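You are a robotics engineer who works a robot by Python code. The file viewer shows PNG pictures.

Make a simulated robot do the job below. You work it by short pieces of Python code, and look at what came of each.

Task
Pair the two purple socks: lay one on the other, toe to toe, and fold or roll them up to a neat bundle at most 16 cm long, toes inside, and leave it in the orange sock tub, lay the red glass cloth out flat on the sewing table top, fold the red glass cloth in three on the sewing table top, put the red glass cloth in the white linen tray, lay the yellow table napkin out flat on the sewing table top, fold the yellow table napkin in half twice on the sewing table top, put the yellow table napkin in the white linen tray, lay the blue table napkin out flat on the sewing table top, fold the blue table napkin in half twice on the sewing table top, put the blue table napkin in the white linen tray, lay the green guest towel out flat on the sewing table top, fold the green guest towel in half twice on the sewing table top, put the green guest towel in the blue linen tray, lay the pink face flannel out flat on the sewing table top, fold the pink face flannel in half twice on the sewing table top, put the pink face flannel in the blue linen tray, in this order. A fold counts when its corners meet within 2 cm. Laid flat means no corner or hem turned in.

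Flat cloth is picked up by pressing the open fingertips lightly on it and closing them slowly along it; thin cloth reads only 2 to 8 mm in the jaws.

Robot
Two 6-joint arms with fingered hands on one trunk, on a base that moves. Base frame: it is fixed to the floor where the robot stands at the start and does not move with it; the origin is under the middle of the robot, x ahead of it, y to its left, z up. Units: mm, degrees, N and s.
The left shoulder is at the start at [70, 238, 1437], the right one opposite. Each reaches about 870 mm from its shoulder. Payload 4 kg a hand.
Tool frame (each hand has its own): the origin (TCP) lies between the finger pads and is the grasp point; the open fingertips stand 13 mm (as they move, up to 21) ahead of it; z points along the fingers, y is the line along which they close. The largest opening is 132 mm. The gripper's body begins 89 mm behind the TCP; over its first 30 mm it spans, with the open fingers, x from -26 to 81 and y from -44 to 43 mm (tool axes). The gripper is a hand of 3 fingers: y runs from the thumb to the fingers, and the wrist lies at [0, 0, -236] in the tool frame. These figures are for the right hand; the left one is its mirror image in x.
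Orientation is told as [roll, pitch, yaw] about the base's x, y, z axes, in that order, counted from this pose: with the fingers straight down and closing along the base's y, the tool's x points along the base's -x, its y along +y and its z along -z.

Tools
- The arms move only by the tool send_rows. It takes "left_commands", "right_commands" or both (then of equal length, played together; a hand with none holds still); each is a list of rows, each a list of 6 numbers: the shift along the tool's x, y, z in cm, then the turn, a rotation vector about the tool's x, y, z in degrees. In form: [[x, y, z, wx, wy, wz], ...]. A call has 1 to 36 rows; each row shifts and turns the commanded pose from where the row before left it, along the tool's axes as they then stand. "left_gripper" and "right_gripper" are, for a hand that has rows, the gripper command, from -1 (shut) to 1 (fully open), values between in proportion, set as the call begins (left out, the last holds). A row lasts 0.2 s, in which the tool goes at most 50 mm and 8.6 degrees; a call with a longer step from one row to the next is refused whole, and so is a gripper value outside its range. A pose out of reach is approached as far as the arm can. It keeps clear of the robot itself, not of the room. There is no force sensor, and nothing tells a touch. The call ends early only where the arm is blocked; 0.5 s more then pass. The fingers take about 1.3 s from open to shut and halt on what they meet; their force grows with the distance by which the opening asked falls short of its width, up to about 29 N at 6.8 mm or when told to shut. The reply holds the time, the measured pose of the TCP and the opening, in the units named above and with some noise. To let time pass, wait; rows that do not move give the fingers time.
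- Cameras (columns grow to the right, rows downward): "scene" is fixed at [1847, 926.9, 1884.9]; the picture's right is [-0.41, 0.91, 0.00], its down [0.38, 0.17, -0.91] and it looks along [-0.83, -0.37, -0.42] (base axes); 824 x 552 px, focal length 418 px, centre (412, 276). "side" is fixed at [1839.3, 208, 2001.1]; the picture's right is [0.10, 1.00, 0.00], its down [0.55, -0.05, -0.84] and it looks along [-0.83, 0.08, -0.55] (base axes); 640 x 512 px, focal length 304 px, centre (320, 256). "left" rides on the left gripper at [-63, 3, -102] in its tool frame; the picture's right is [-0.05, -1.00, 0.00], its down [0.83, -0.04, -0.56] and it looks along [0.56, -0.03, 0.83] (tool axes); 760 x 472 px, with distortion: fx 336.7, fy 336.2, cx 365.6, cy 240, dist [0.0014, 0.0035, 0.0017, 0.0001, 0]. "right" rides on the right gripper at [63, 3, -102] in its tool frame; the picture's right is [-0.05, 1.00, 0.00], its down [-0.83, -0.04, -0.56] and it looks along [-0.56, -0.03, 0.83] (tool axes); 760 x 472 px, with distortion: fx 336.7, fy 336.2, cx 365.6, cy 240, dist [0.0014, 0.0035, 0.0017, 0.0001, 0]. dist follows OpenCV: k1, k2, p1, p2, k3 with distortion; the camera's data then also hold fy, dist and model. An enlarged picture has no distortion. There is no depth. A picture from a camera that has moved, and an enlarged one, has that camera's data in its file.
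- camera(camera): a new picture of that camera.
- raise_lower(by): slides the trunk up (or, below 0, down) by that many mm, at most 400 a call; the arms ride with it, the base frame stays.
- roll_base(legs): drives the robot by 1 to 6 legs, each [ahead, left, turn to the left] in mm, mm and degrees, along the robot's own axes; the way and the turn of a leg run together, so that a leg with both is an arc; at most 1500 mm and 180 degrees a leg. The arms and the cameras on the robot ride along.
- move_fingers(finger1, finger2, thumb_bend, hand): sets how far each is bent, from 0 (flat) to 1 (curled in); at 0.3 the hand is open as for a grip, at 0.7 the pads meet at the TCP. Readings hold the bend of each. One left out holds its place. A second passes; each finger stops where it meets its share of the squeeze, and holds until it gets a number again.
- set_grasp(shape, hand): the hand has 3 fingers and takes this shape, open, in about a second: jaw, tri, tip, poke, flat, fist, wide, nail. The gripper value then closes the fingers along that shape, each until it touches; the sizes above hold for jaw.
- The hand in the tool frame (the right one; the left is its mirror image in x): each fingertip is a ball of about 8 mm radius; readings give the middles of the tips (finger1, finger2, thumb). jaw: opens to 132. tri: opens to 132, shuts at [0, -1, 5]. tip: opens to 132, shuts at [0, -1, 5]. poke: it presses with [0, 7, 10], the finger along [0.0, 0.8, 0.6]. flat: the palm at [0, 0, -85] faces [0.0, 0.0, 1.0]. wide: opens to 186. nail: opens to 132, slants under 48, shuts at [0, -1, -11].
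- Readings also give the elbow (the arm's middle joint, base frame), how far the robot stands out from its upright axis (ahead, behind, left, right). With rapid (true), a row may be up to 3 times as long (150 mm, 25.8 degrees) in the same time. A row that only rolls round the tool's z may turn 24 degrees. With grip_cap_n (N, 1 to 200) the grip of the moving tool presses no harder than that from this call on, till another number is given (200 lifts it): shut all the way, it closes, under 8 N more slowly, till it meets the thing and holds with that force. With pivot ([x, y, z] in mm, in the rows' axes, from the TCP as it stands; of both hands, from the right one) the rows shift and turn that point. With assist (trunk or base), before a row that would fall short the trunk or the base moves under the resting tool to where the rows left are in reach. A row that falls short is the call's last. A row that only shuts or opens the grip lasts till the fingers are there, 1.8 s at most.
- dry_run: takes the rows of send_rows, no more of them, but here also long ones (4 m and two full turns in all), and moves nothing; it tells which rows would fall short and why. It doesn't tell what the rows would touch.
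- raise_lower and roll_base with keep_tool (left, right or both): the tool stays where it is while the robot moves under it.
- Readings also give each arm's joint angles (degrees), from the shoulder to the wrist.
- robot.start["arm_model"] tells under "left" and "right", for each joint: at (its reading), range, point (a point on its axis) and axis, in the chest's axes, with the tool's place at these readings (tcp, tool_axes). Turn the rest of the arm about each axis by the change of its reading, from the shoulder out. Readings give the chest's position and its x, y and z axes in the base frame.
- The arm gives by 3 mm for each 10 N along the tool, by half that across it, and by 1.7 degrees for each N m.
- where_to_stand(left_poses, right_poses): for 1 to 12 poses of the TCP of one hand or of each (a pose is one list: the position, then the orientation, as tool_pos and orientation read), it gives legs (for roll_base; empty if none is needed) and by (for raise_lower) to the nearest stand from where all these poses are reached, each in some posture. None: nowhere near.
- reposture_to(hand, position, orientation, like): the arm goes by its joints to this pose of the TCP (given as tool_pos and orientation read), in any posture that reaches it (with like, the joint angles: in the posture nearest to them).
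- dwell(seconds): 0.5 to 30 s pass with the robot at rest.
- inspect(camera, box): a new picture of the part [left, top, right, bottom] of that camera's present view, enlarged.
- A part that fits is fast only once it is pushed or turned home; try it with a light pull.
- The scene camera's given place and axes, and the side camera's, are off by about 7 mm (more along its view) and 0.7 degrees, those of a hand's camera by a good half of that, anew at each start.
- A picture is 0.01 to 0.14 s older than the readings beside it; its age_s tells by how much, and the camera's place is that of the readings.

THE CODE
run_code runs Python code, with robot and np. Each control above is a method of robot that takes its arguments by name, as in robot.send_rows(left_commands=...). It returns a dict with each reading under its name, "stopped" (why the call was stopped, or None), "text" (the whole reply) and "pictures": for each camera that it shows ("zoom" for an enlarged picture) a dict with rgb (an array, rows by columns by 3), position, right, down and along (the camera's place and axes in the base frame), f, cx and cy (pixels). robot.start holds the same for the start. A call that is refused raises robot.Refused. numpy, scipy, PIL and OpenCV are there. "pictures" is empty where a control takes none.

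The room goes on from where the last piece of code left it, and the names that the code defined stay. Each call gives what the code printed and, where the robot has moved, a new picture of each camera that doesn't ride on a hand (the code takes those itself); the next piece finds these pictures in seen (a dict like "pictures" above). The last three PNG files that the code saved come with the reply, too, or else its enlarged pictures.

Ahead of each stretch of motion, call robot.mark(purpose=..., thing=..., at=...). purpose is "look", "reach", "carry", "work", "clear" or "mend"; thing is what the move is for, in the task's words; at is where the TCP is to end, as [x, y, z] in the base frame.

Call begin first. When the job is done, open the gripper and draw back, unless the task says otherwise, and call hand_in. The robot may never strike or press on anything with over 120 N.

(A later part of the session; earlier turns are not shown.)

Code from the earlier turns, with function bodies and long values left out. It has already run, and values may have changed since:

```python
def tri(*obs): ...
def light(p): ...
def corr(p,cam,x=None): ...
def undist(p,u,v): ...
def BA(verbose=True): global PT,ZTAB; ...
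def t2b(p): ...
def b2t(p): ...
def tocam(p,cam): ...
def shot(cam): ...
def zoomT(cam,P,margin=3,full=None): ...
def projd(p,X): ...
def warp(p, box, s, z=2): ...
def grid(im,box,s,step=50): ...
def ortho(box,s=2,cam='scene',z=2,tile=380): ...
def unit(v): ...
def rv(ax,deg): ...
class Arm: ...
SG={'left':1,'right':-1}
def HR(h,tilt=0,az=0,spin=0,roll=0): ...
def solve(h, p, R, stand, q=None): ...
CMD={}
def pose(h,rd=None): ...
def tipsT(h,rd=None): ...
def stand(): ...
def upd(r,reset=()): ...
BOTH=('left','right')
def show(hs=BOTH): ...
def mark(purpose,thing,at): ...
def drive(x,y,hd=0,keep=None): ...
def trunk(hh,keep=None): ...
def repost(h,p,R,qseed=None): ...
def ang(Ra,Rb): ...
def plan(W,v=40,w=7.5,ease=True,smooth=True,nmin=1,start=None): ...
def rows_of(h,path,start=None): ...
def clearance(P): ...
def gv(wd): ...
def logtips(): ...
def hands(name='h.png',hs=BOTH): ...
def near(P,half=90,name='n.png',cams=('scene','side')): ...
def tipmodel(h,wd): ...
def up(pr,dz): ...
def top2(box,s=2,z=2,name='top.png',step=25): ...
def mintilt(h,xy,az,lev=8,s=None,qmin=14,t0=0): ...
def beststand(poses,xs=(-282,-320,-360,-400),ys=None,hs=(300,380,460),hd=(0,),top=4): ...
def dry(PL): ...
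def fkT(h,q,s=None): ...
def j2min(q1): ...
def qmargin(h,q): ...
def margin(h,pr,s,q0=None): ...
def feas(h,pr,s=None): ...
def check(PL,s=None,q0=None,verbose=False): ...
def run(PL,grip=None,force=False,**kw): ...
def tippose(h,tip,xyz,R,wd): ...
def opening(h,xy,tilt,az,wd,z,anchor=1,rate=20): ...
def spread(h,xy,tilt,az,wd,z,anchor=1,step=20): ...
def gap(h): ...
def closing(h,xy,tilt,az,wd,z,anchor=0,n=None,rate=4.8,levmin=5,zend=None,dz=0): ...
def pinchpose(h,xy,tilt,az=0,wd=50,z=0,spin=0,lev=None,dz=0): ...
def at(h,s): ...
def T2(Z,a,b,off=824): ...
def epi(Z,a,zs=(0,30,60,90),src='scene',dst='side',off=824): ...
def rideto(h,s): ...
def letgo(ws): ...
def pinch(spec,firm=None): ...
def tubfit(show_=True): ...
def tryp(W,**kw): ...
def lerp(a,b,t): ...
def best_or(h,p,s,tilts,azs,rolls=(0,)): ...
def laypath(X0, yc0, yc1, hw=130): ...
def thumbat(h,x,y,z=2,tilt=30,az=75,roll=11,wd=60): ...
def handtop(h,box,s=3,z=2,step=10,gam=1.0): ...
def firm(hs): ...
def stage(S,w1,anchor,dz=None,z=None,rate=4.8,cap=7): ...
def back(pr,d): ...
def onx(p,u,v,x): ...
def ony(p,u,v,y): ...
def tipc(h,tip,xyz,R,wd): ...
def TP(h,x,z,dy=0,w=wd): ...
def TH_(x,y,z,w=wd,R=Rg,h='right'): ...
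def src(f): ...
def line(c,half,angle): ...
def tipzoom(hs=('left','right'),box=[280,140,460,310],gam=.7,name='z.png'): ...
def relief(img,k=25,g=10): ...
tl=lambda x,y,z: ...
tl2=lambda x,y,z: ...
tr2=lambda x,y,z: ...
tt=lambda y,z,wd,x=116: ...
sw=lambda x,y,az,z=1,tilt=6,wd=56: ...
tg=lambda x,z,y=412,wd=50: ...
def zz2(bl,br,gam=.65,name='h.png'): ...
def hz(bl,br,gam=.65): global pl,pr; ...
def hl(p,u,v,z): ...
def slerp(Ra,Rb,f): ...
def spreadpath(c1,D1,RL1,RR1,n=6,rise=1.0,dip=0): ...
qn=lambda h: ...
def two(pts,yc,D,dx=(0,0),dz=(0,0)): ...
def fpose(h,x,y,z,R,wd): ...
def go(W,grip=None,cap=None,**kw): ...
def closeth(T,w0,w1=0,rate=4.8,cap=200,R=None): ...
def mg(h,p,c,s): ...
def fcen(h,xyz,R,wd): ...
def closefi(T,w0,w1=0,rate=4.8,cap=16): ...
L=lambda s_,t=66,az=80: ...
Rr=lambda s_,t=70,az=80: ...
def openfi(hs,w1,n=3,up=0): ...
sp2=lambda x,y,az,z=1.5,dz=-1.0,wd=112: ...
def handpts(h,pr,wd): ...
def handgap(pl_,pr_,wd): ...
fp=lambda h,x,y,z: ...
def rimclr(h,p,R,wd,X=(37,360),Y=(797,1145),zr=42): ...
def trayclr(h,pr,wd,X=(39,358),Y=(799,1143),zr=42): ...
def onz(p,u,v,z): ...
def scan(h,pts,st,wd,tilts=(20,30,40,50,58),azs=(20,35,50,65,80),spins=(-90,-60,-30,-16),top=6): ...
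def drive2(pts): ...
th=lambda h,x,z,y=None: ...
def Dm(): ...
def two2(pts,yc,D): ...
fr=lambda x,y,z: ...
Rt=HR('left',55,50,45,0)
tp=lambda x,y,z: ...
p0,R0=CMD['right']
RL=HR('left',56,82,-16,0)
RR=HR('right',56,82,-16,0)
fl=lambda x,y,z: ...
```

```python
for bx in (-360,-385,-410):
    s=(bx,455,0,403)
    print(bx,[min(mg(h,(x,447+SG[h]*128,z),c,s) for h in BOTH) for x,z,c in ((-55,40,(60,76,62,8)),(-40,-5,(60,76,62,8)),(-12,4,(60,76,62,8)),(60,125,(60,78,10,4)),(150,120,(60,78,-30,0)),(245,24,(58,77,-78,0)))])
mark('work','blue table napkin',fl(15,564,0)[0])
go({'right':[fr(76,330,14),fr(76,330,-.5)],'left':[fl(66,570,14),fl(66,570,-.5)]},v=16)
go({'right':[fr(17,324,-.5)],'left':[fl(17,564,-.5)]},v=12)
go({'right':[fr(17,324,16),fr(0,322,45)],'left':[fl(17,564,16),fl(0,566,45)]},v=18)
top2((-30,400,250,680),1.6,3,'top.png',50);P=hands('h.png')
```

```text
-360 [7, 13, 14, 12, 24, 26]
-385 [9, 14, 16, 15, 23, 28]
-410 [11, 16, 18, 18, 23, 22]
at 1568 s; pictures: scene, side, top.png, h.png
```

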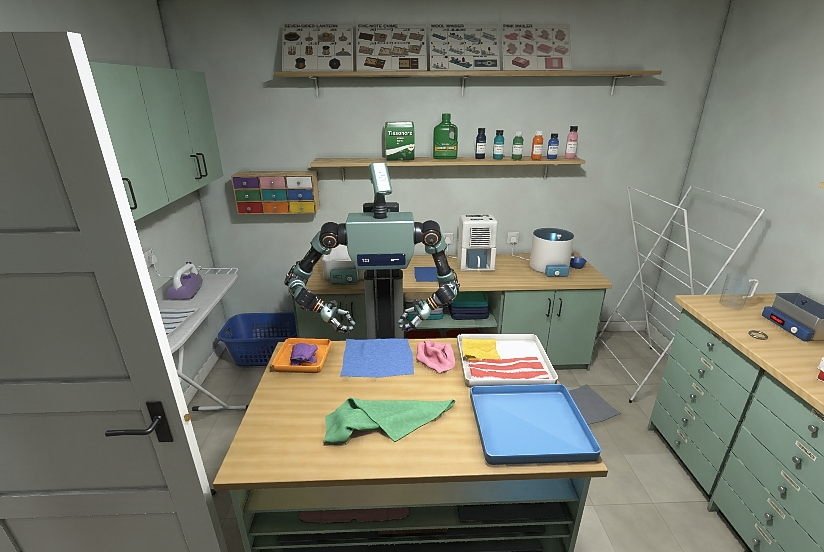

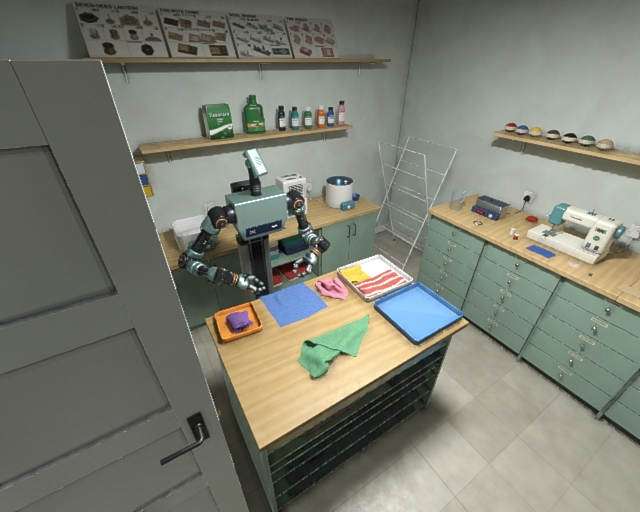

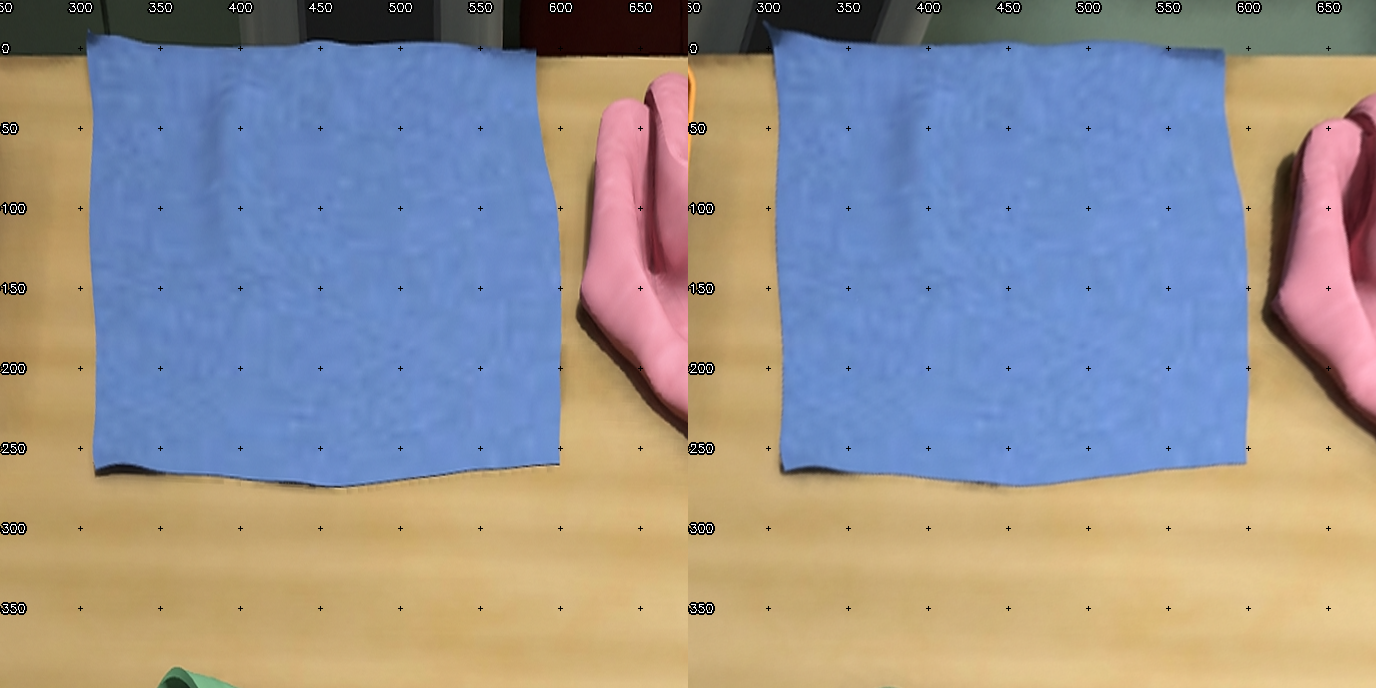

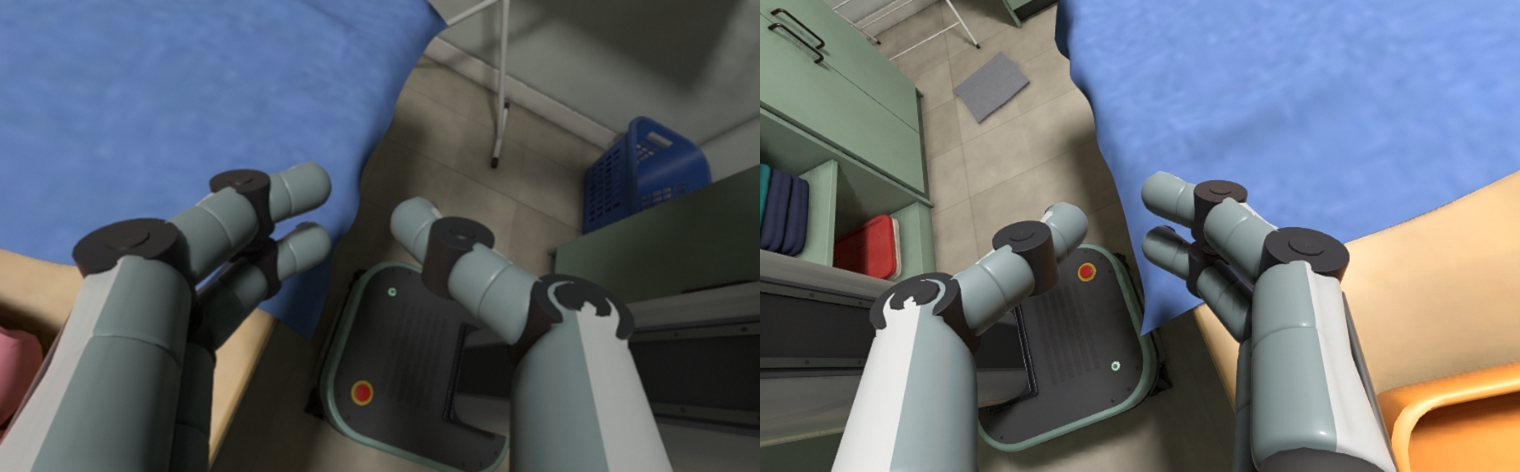

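```python
assert min(tipsT(h)[:,2].min() for h in BOTH)>45
drive(-405,450,0)
for h in BOTH: CMD[h]=pose(h)
Y={'left':567,'right':321};wd=70
mark('reach','blue table napkin',[-12,568,4])
W={h:[th(h,-72,14),th(h,-66,-8),th(h,-58,-28),th(h,-44,-44)] for h in BOTH}
go(W,grip={h:wd for h in BOTH},v=24)
W={h:[th(h,-22,-46),th(h,-9,-40),th(h,-9,-26),th(h,-11,-14),th(h,-13,-6)] for h in BOTH}
go(W,v=13)
P0=hands('h0.png')
closeth({h:[-14,Y[h],-4] for h in BOTH},wd,cap=16)
yc=444;D=248
mark('work','blue table napkin',[240,yc,24])
go(two([(-10,36,(60,76,56,8))],yc,D),v=14);print(gap('left'),gap('right'))
P=hands('h.png');Z=near([[10,yc,20]],160,'n.png')
```

```text
{'left': array([13.1, 18.1]), 'right': array([ 8. , 12.6])}
[ 8.7 11.7] [8.  8.9]
at 1581 s; pictures: scene, side, h0.png, h.png, n.png
```

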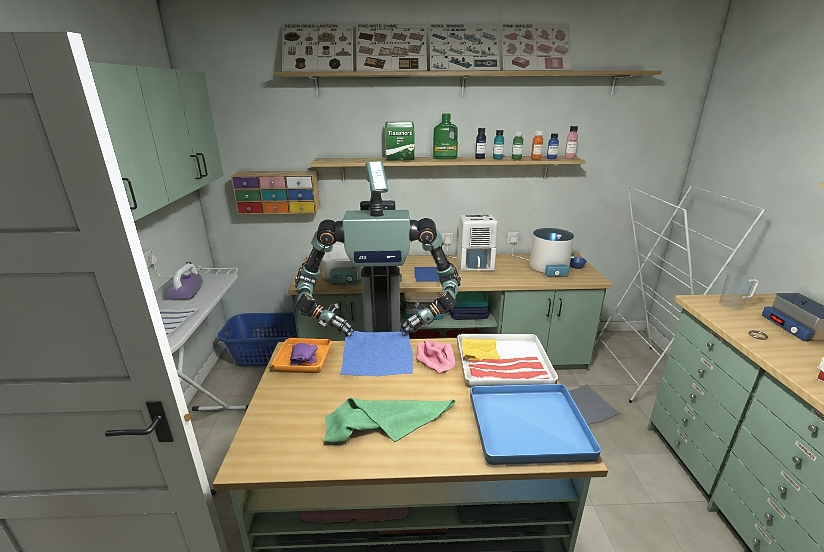

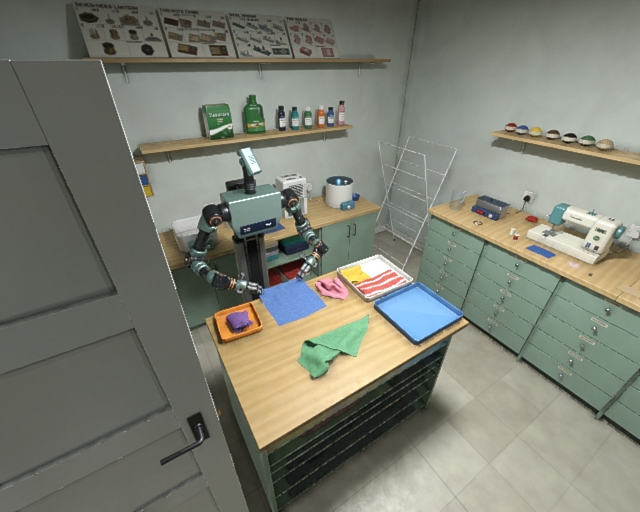

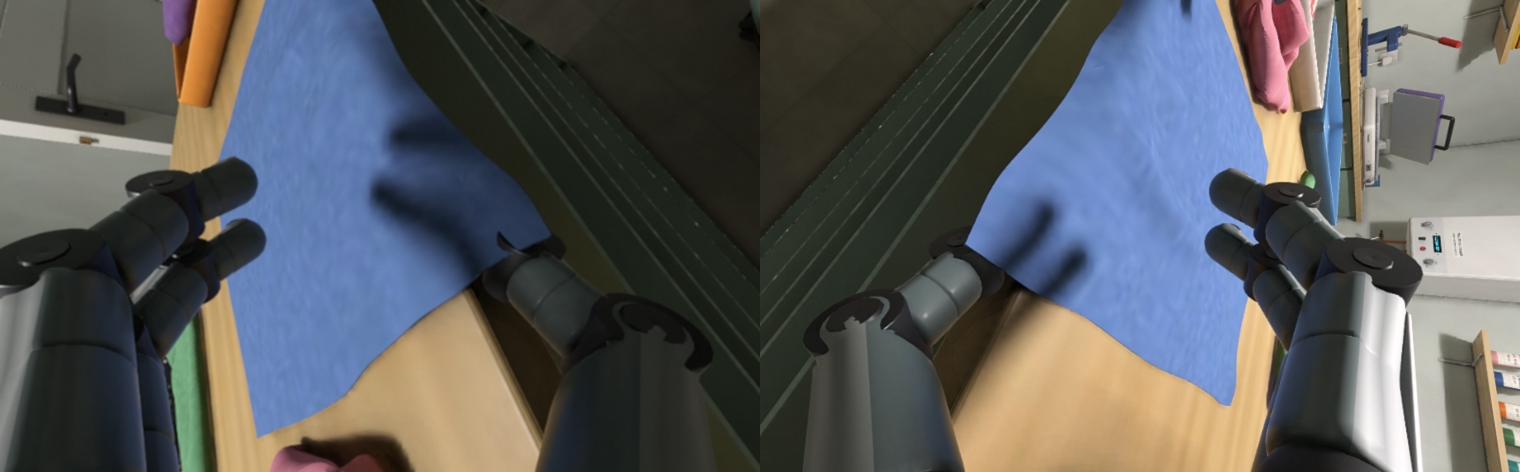

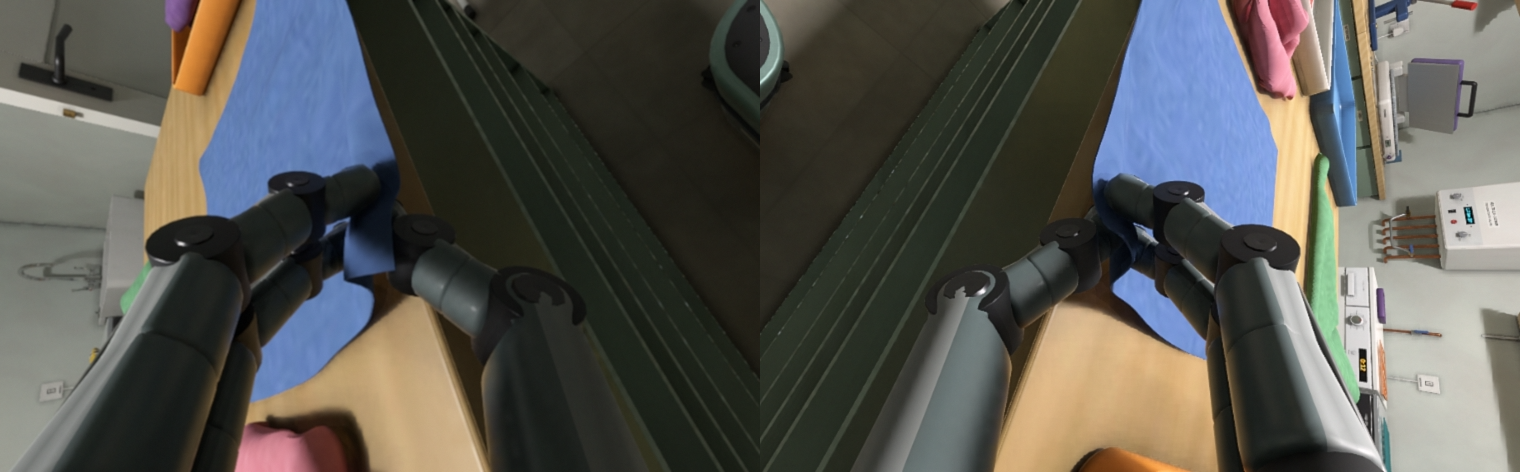

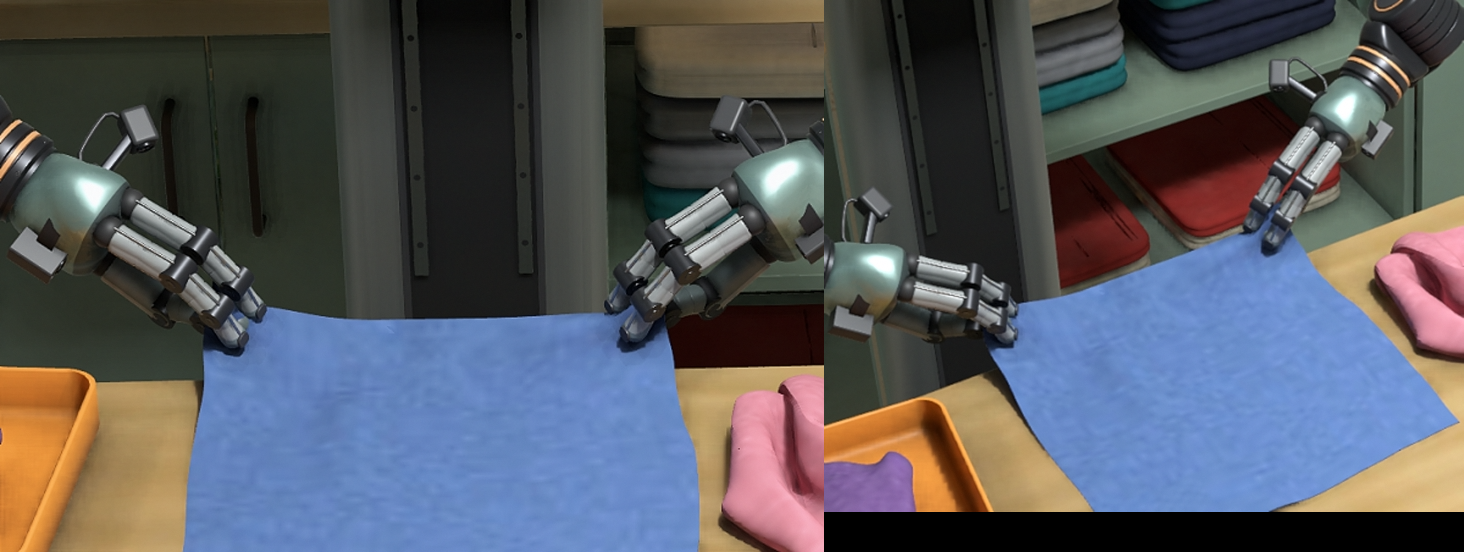

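```python
D=252
W=two([(16,76,(60,78,38,5)),(55,110,(60,80,16,2))],448,D)
W2=two([(105,124,(60,80,-10,0)),(155,116,(60,80,-34,0)),(198,88,(60,79,-54,0)),(224,54,(59,78,-68,0))],453,D)
go({h:W[h]+W2[h] for h in BOTH},v=22)
print(D-Dm(),gap('left'),gap('right'))
top2((50,350,270,640),2,3,'top.png',25);P=hands('h.png');Z=near([[230,453,20]],130,'n.png')
```

```text
-0.9697989105451938 [7.8 9.3] [7.1 1.9]
at 1589 s; pictures: scene, side, top.png, h.png, n.png
```

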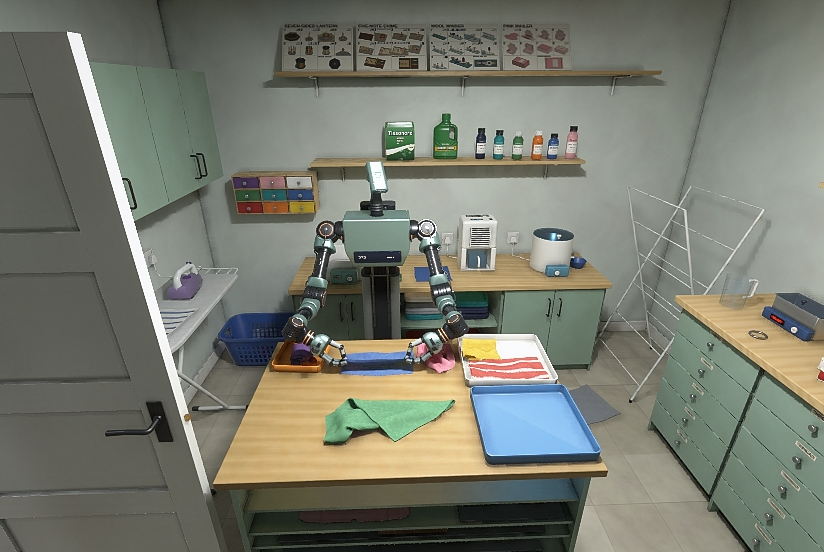

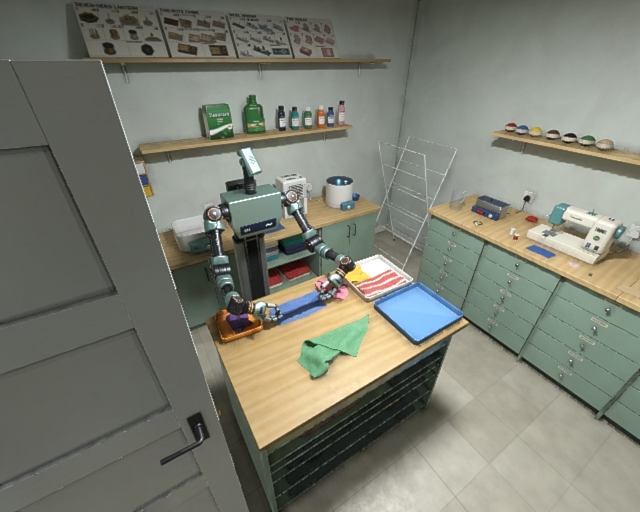

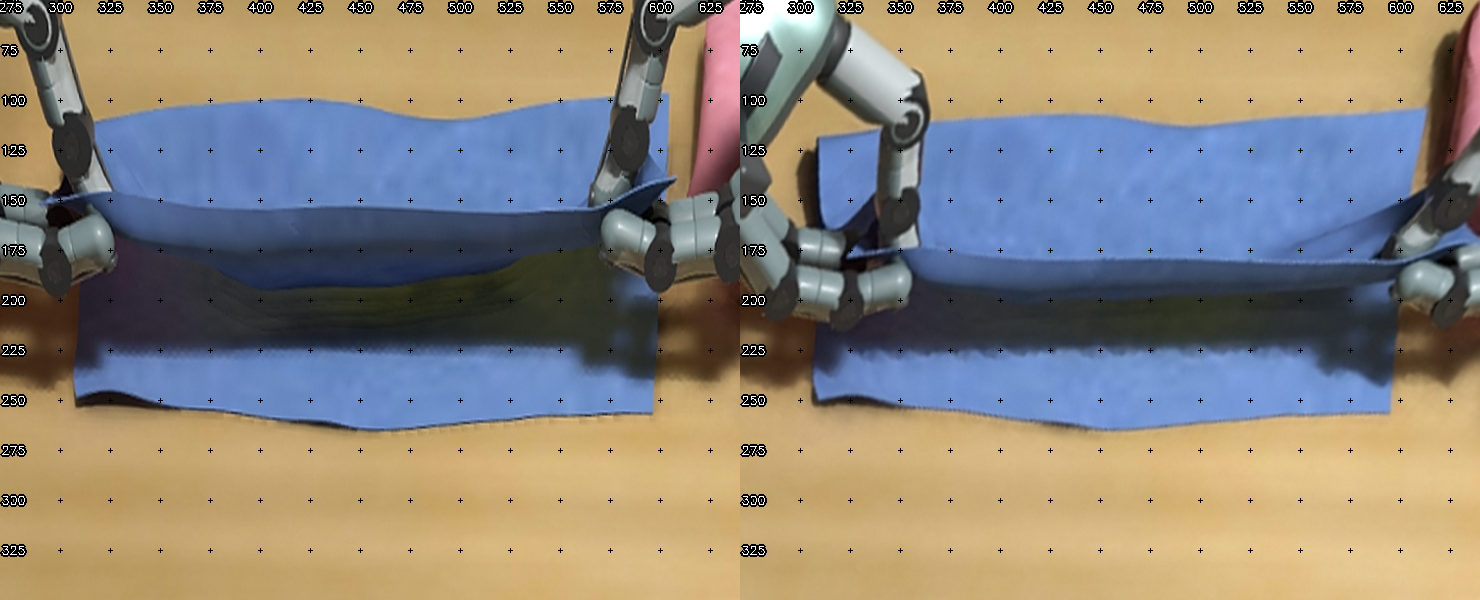

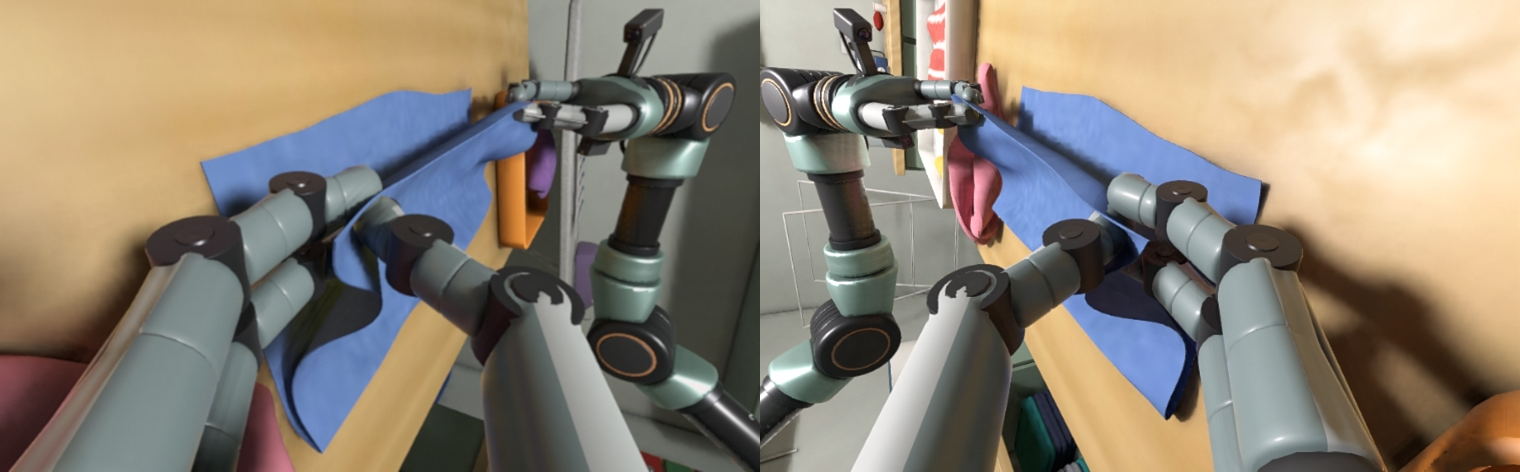

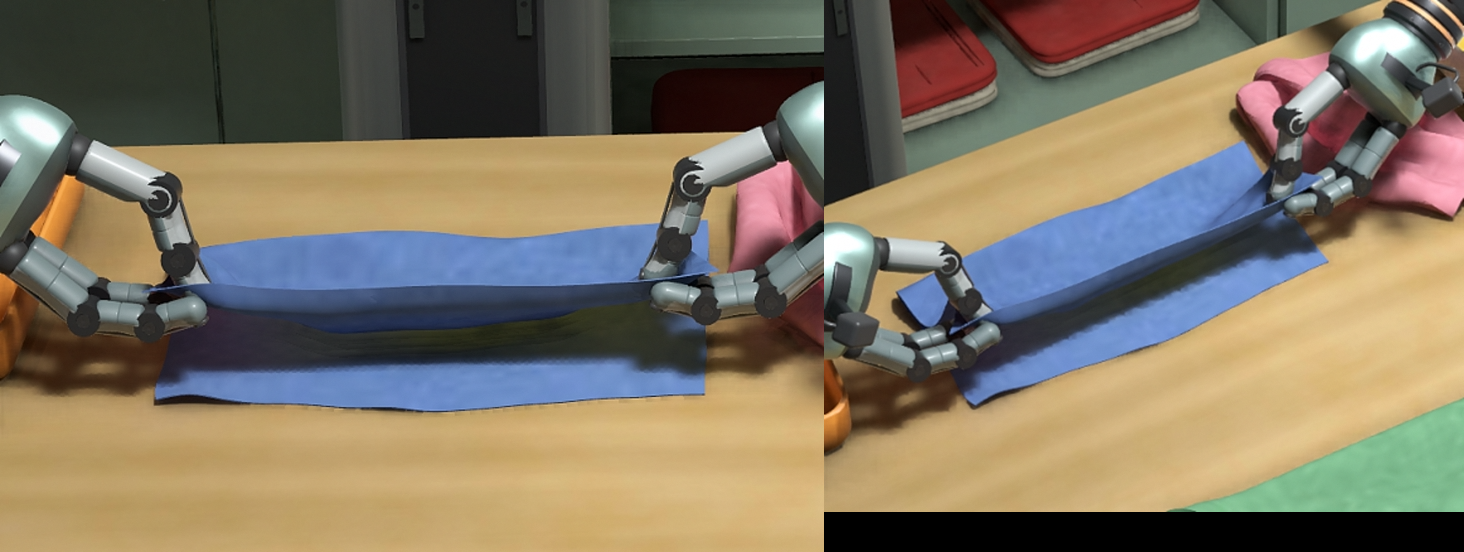

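```python
cl=T2(Z,(716,273),(1322,174));cr=T2(Z,(150,290),(950,330));print(cl,cr)
FL=T2(Z,(704,395),(1326,262));FR=T2(Z,(155,400),(973,405));print(FL,FR)
print(tri((Z['scene'],716,273),(P['left'],335,262)),tri((Z['scene'],150,290),(P['right'],1147-760,238)))
for h in BOTH: print(pose(h)[0].round(1),tipsT(h).round(1))
```

```text
(array([231.9, 603.8,  63.6]), [1.7, 1.7]) (array([225.3, 306.2,  55.4]), [0.1, 0.1])
(array([252. , 595.8,  -1.4]), [0.2, 0.2]) (array([249.5, 308. ,   3.5]), [0.2, 0.2])
(array([227.6, 603.1,  59.3]), [0.6, 0.6]) (array([231.5, 307. ,  59.2]), [0.6, 0.6])
[226.  580.9  51.5] [[237.9 578.2  51.5]
 [216.7 577.7  42.2]
 [225.6 574.6  54.7]]
[223.9 327.9  54.5] [[237.5 329.7  50.6]
 [213.5 332.1  47.4]
 [224.3 331.   54.2]]
at 1589 s; pictures: none, as the robot has not moved
```

```python
go(two([(236,36,(58,77,-76,0)),(242,24,(58,76,-80,0))],450,248),v=12)
mark('clear','blue table napkin',[245,450,90])
openfi(BOTH,26,up=2)
W={}
for h in BOTH:
    p,R=CMD[h];s=SG[h]
    W[h]=[(p+[2,s*18,0],R),(p+[5,s*38,5],R),(p+[5,s*56,60],HR(h,54,76,-60,0))]
go(W,v=16)
upd(robot.dwell(seconds=.8),BOTH)
top2((50,350,270,640),2,4,'top.png',25);Z=near([[200,453,10]],130,'n.png')
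```

```text
at 1595 s; pictures: scene, side, top.png, n.png
```

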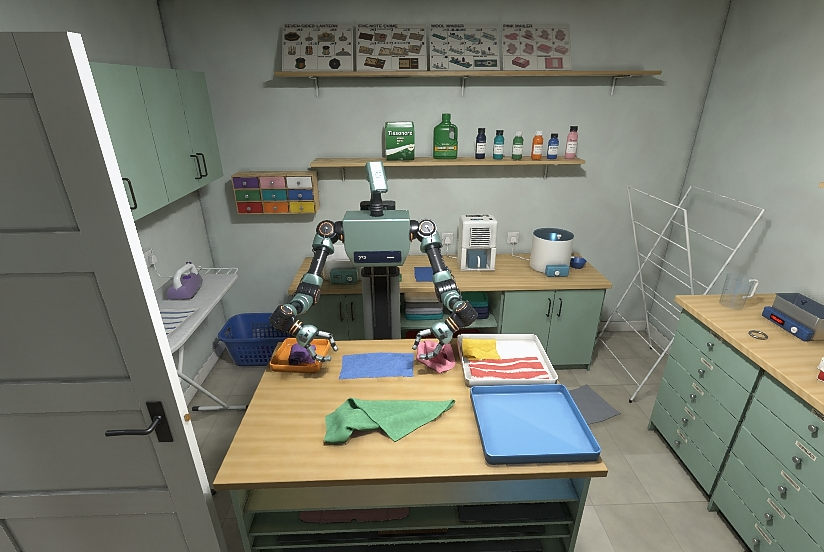

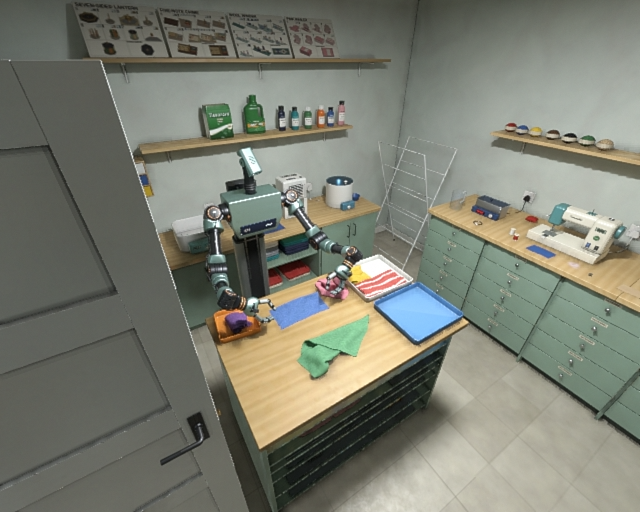

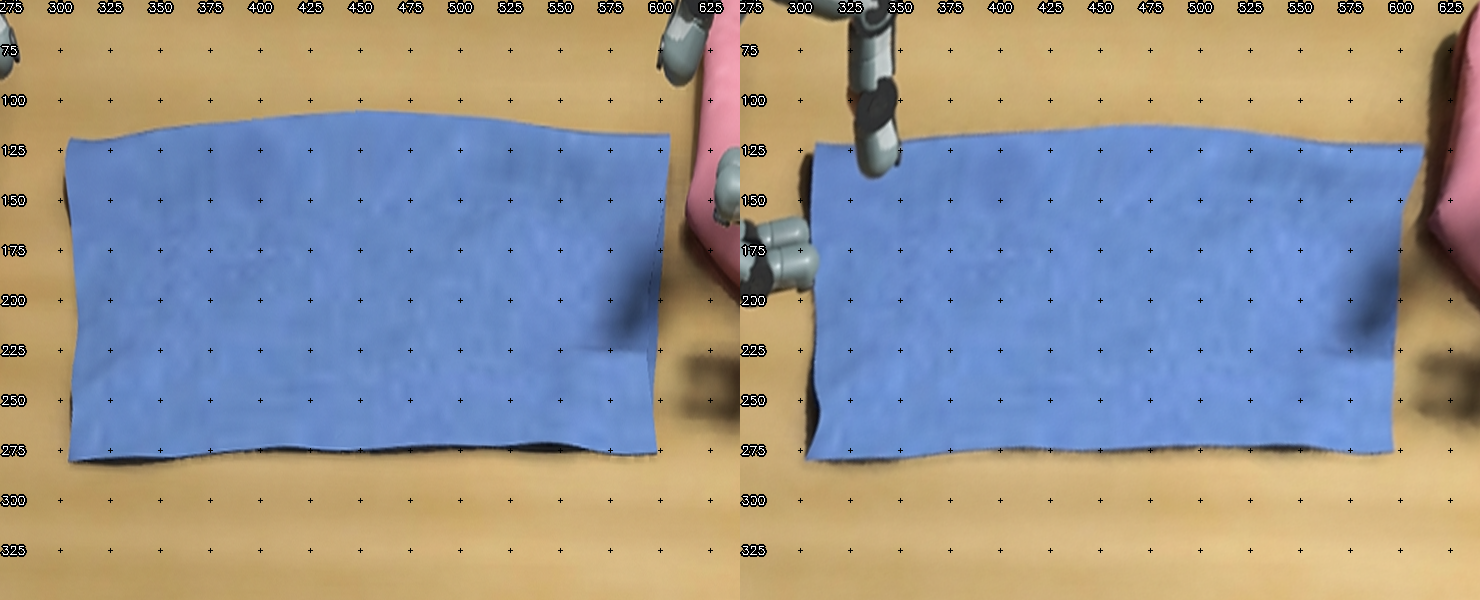

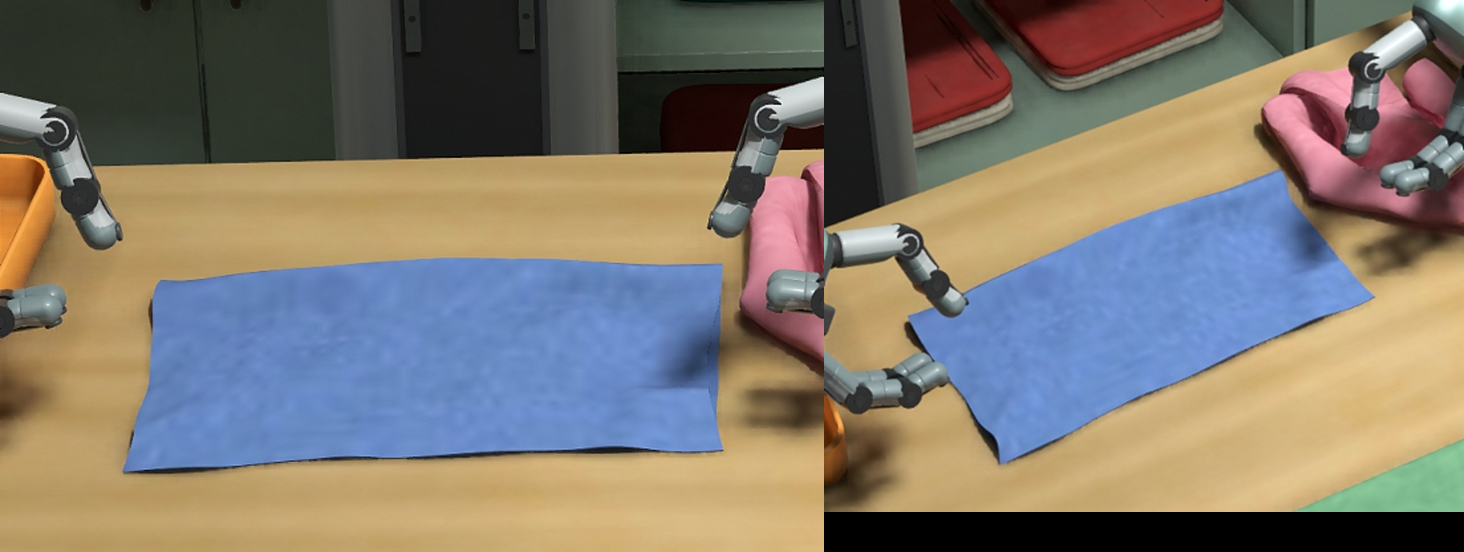

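```python
top2((-20,300,0,320),1.5,40,'t2.png',50)
mark('mend','blue table napkin',fl(126,560,5)[0])
go({'left':[(CMD['left'][0]+[-40,-25,0],slerp(CMD['left'][1],RL,.6)),fl(152,562,30),fl(152,560,5)],'right':[(CMD['right'][0]+[-40,35,0],slerp(CMD['right'][1],RR,.6)),fr(152,340,30),fr(152,342,5)]},grip={h:20 for h in BOTH},v=20)
print(tipsT('left')[1].round(1),tipsT('right')[1].round(1))
go({'left':[fl(128,560,5)],'right':[fr(128,342,5)]},v=6)
go({'left':[fl(128,560,22),fl(120,575,50)],'right':[fr(128,342,22),fr(120,335,50)]},v=18)
top2((50,350,270,640),2,4,'top.png',25);Z=near([[200,453,10]],130,'n.png')
```

```text
[152.6 558.4  12.1] [151.4 343.5  14.8]
at 1601 s; pictures: scene, side, t2.png, top.png, n.png
```

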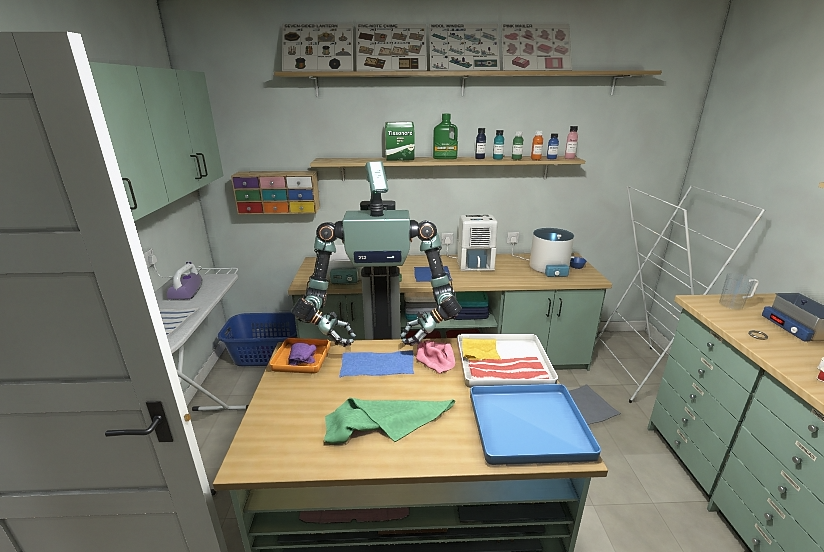

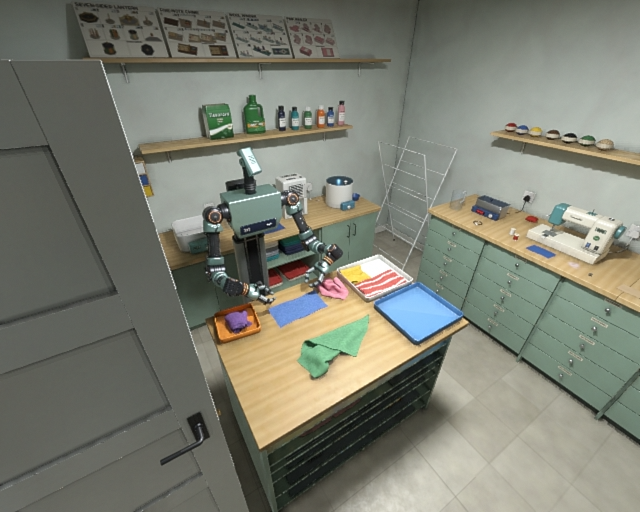

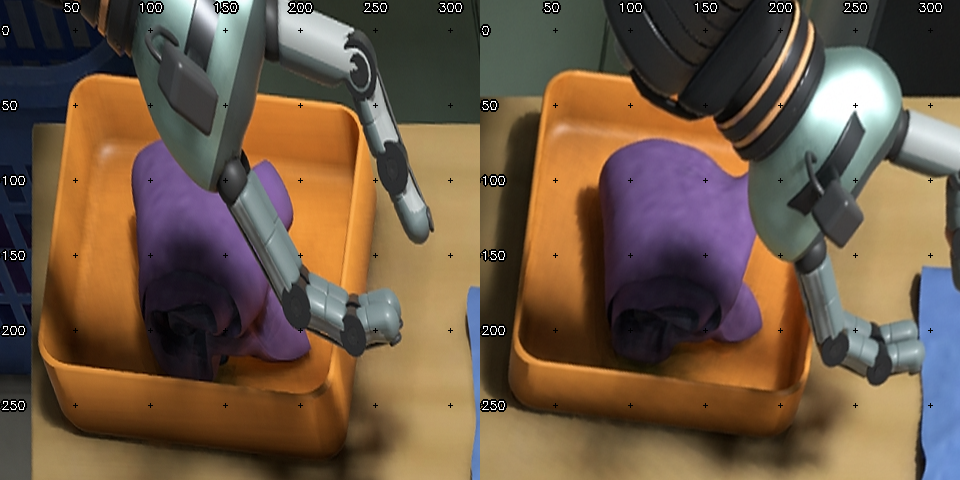

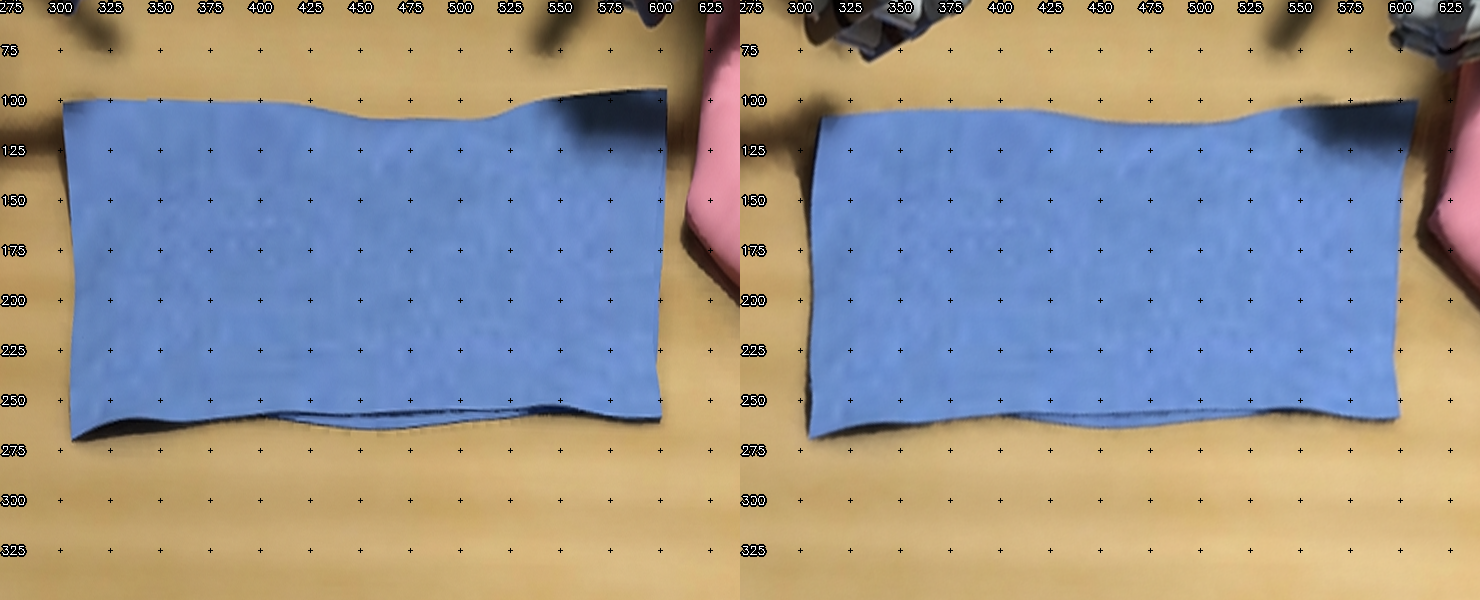

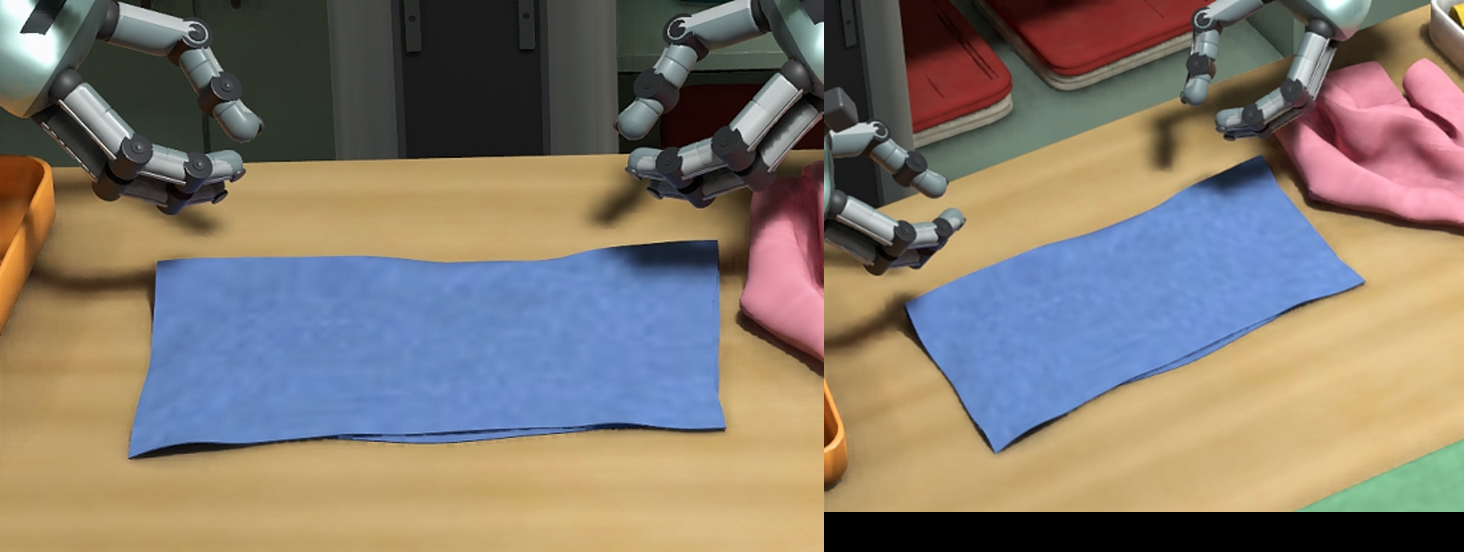

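```python
go({'right':[fr(142,332,20),fr(142,332,3.2)]},v=16)
print(tipsT('right')[1].round(1))
go({'right':[fr(126,332,3.2)]},v=6)
go({'right':[fr(126,332,22),fr(120,335,55)]},v=18)
upd(robot.dwell(seconds=.8),BOTH)
top2((50,350,270,640),2,4,'top.png',25);Z=near([[250,310,5]],35,'n.png');Z2=near([[250,595,5]],35,'n2.png')
```

```text
[139.  333.7  14.1]
at 1606 s; pictures: scene, side, top.png, n.png, n2.png
```

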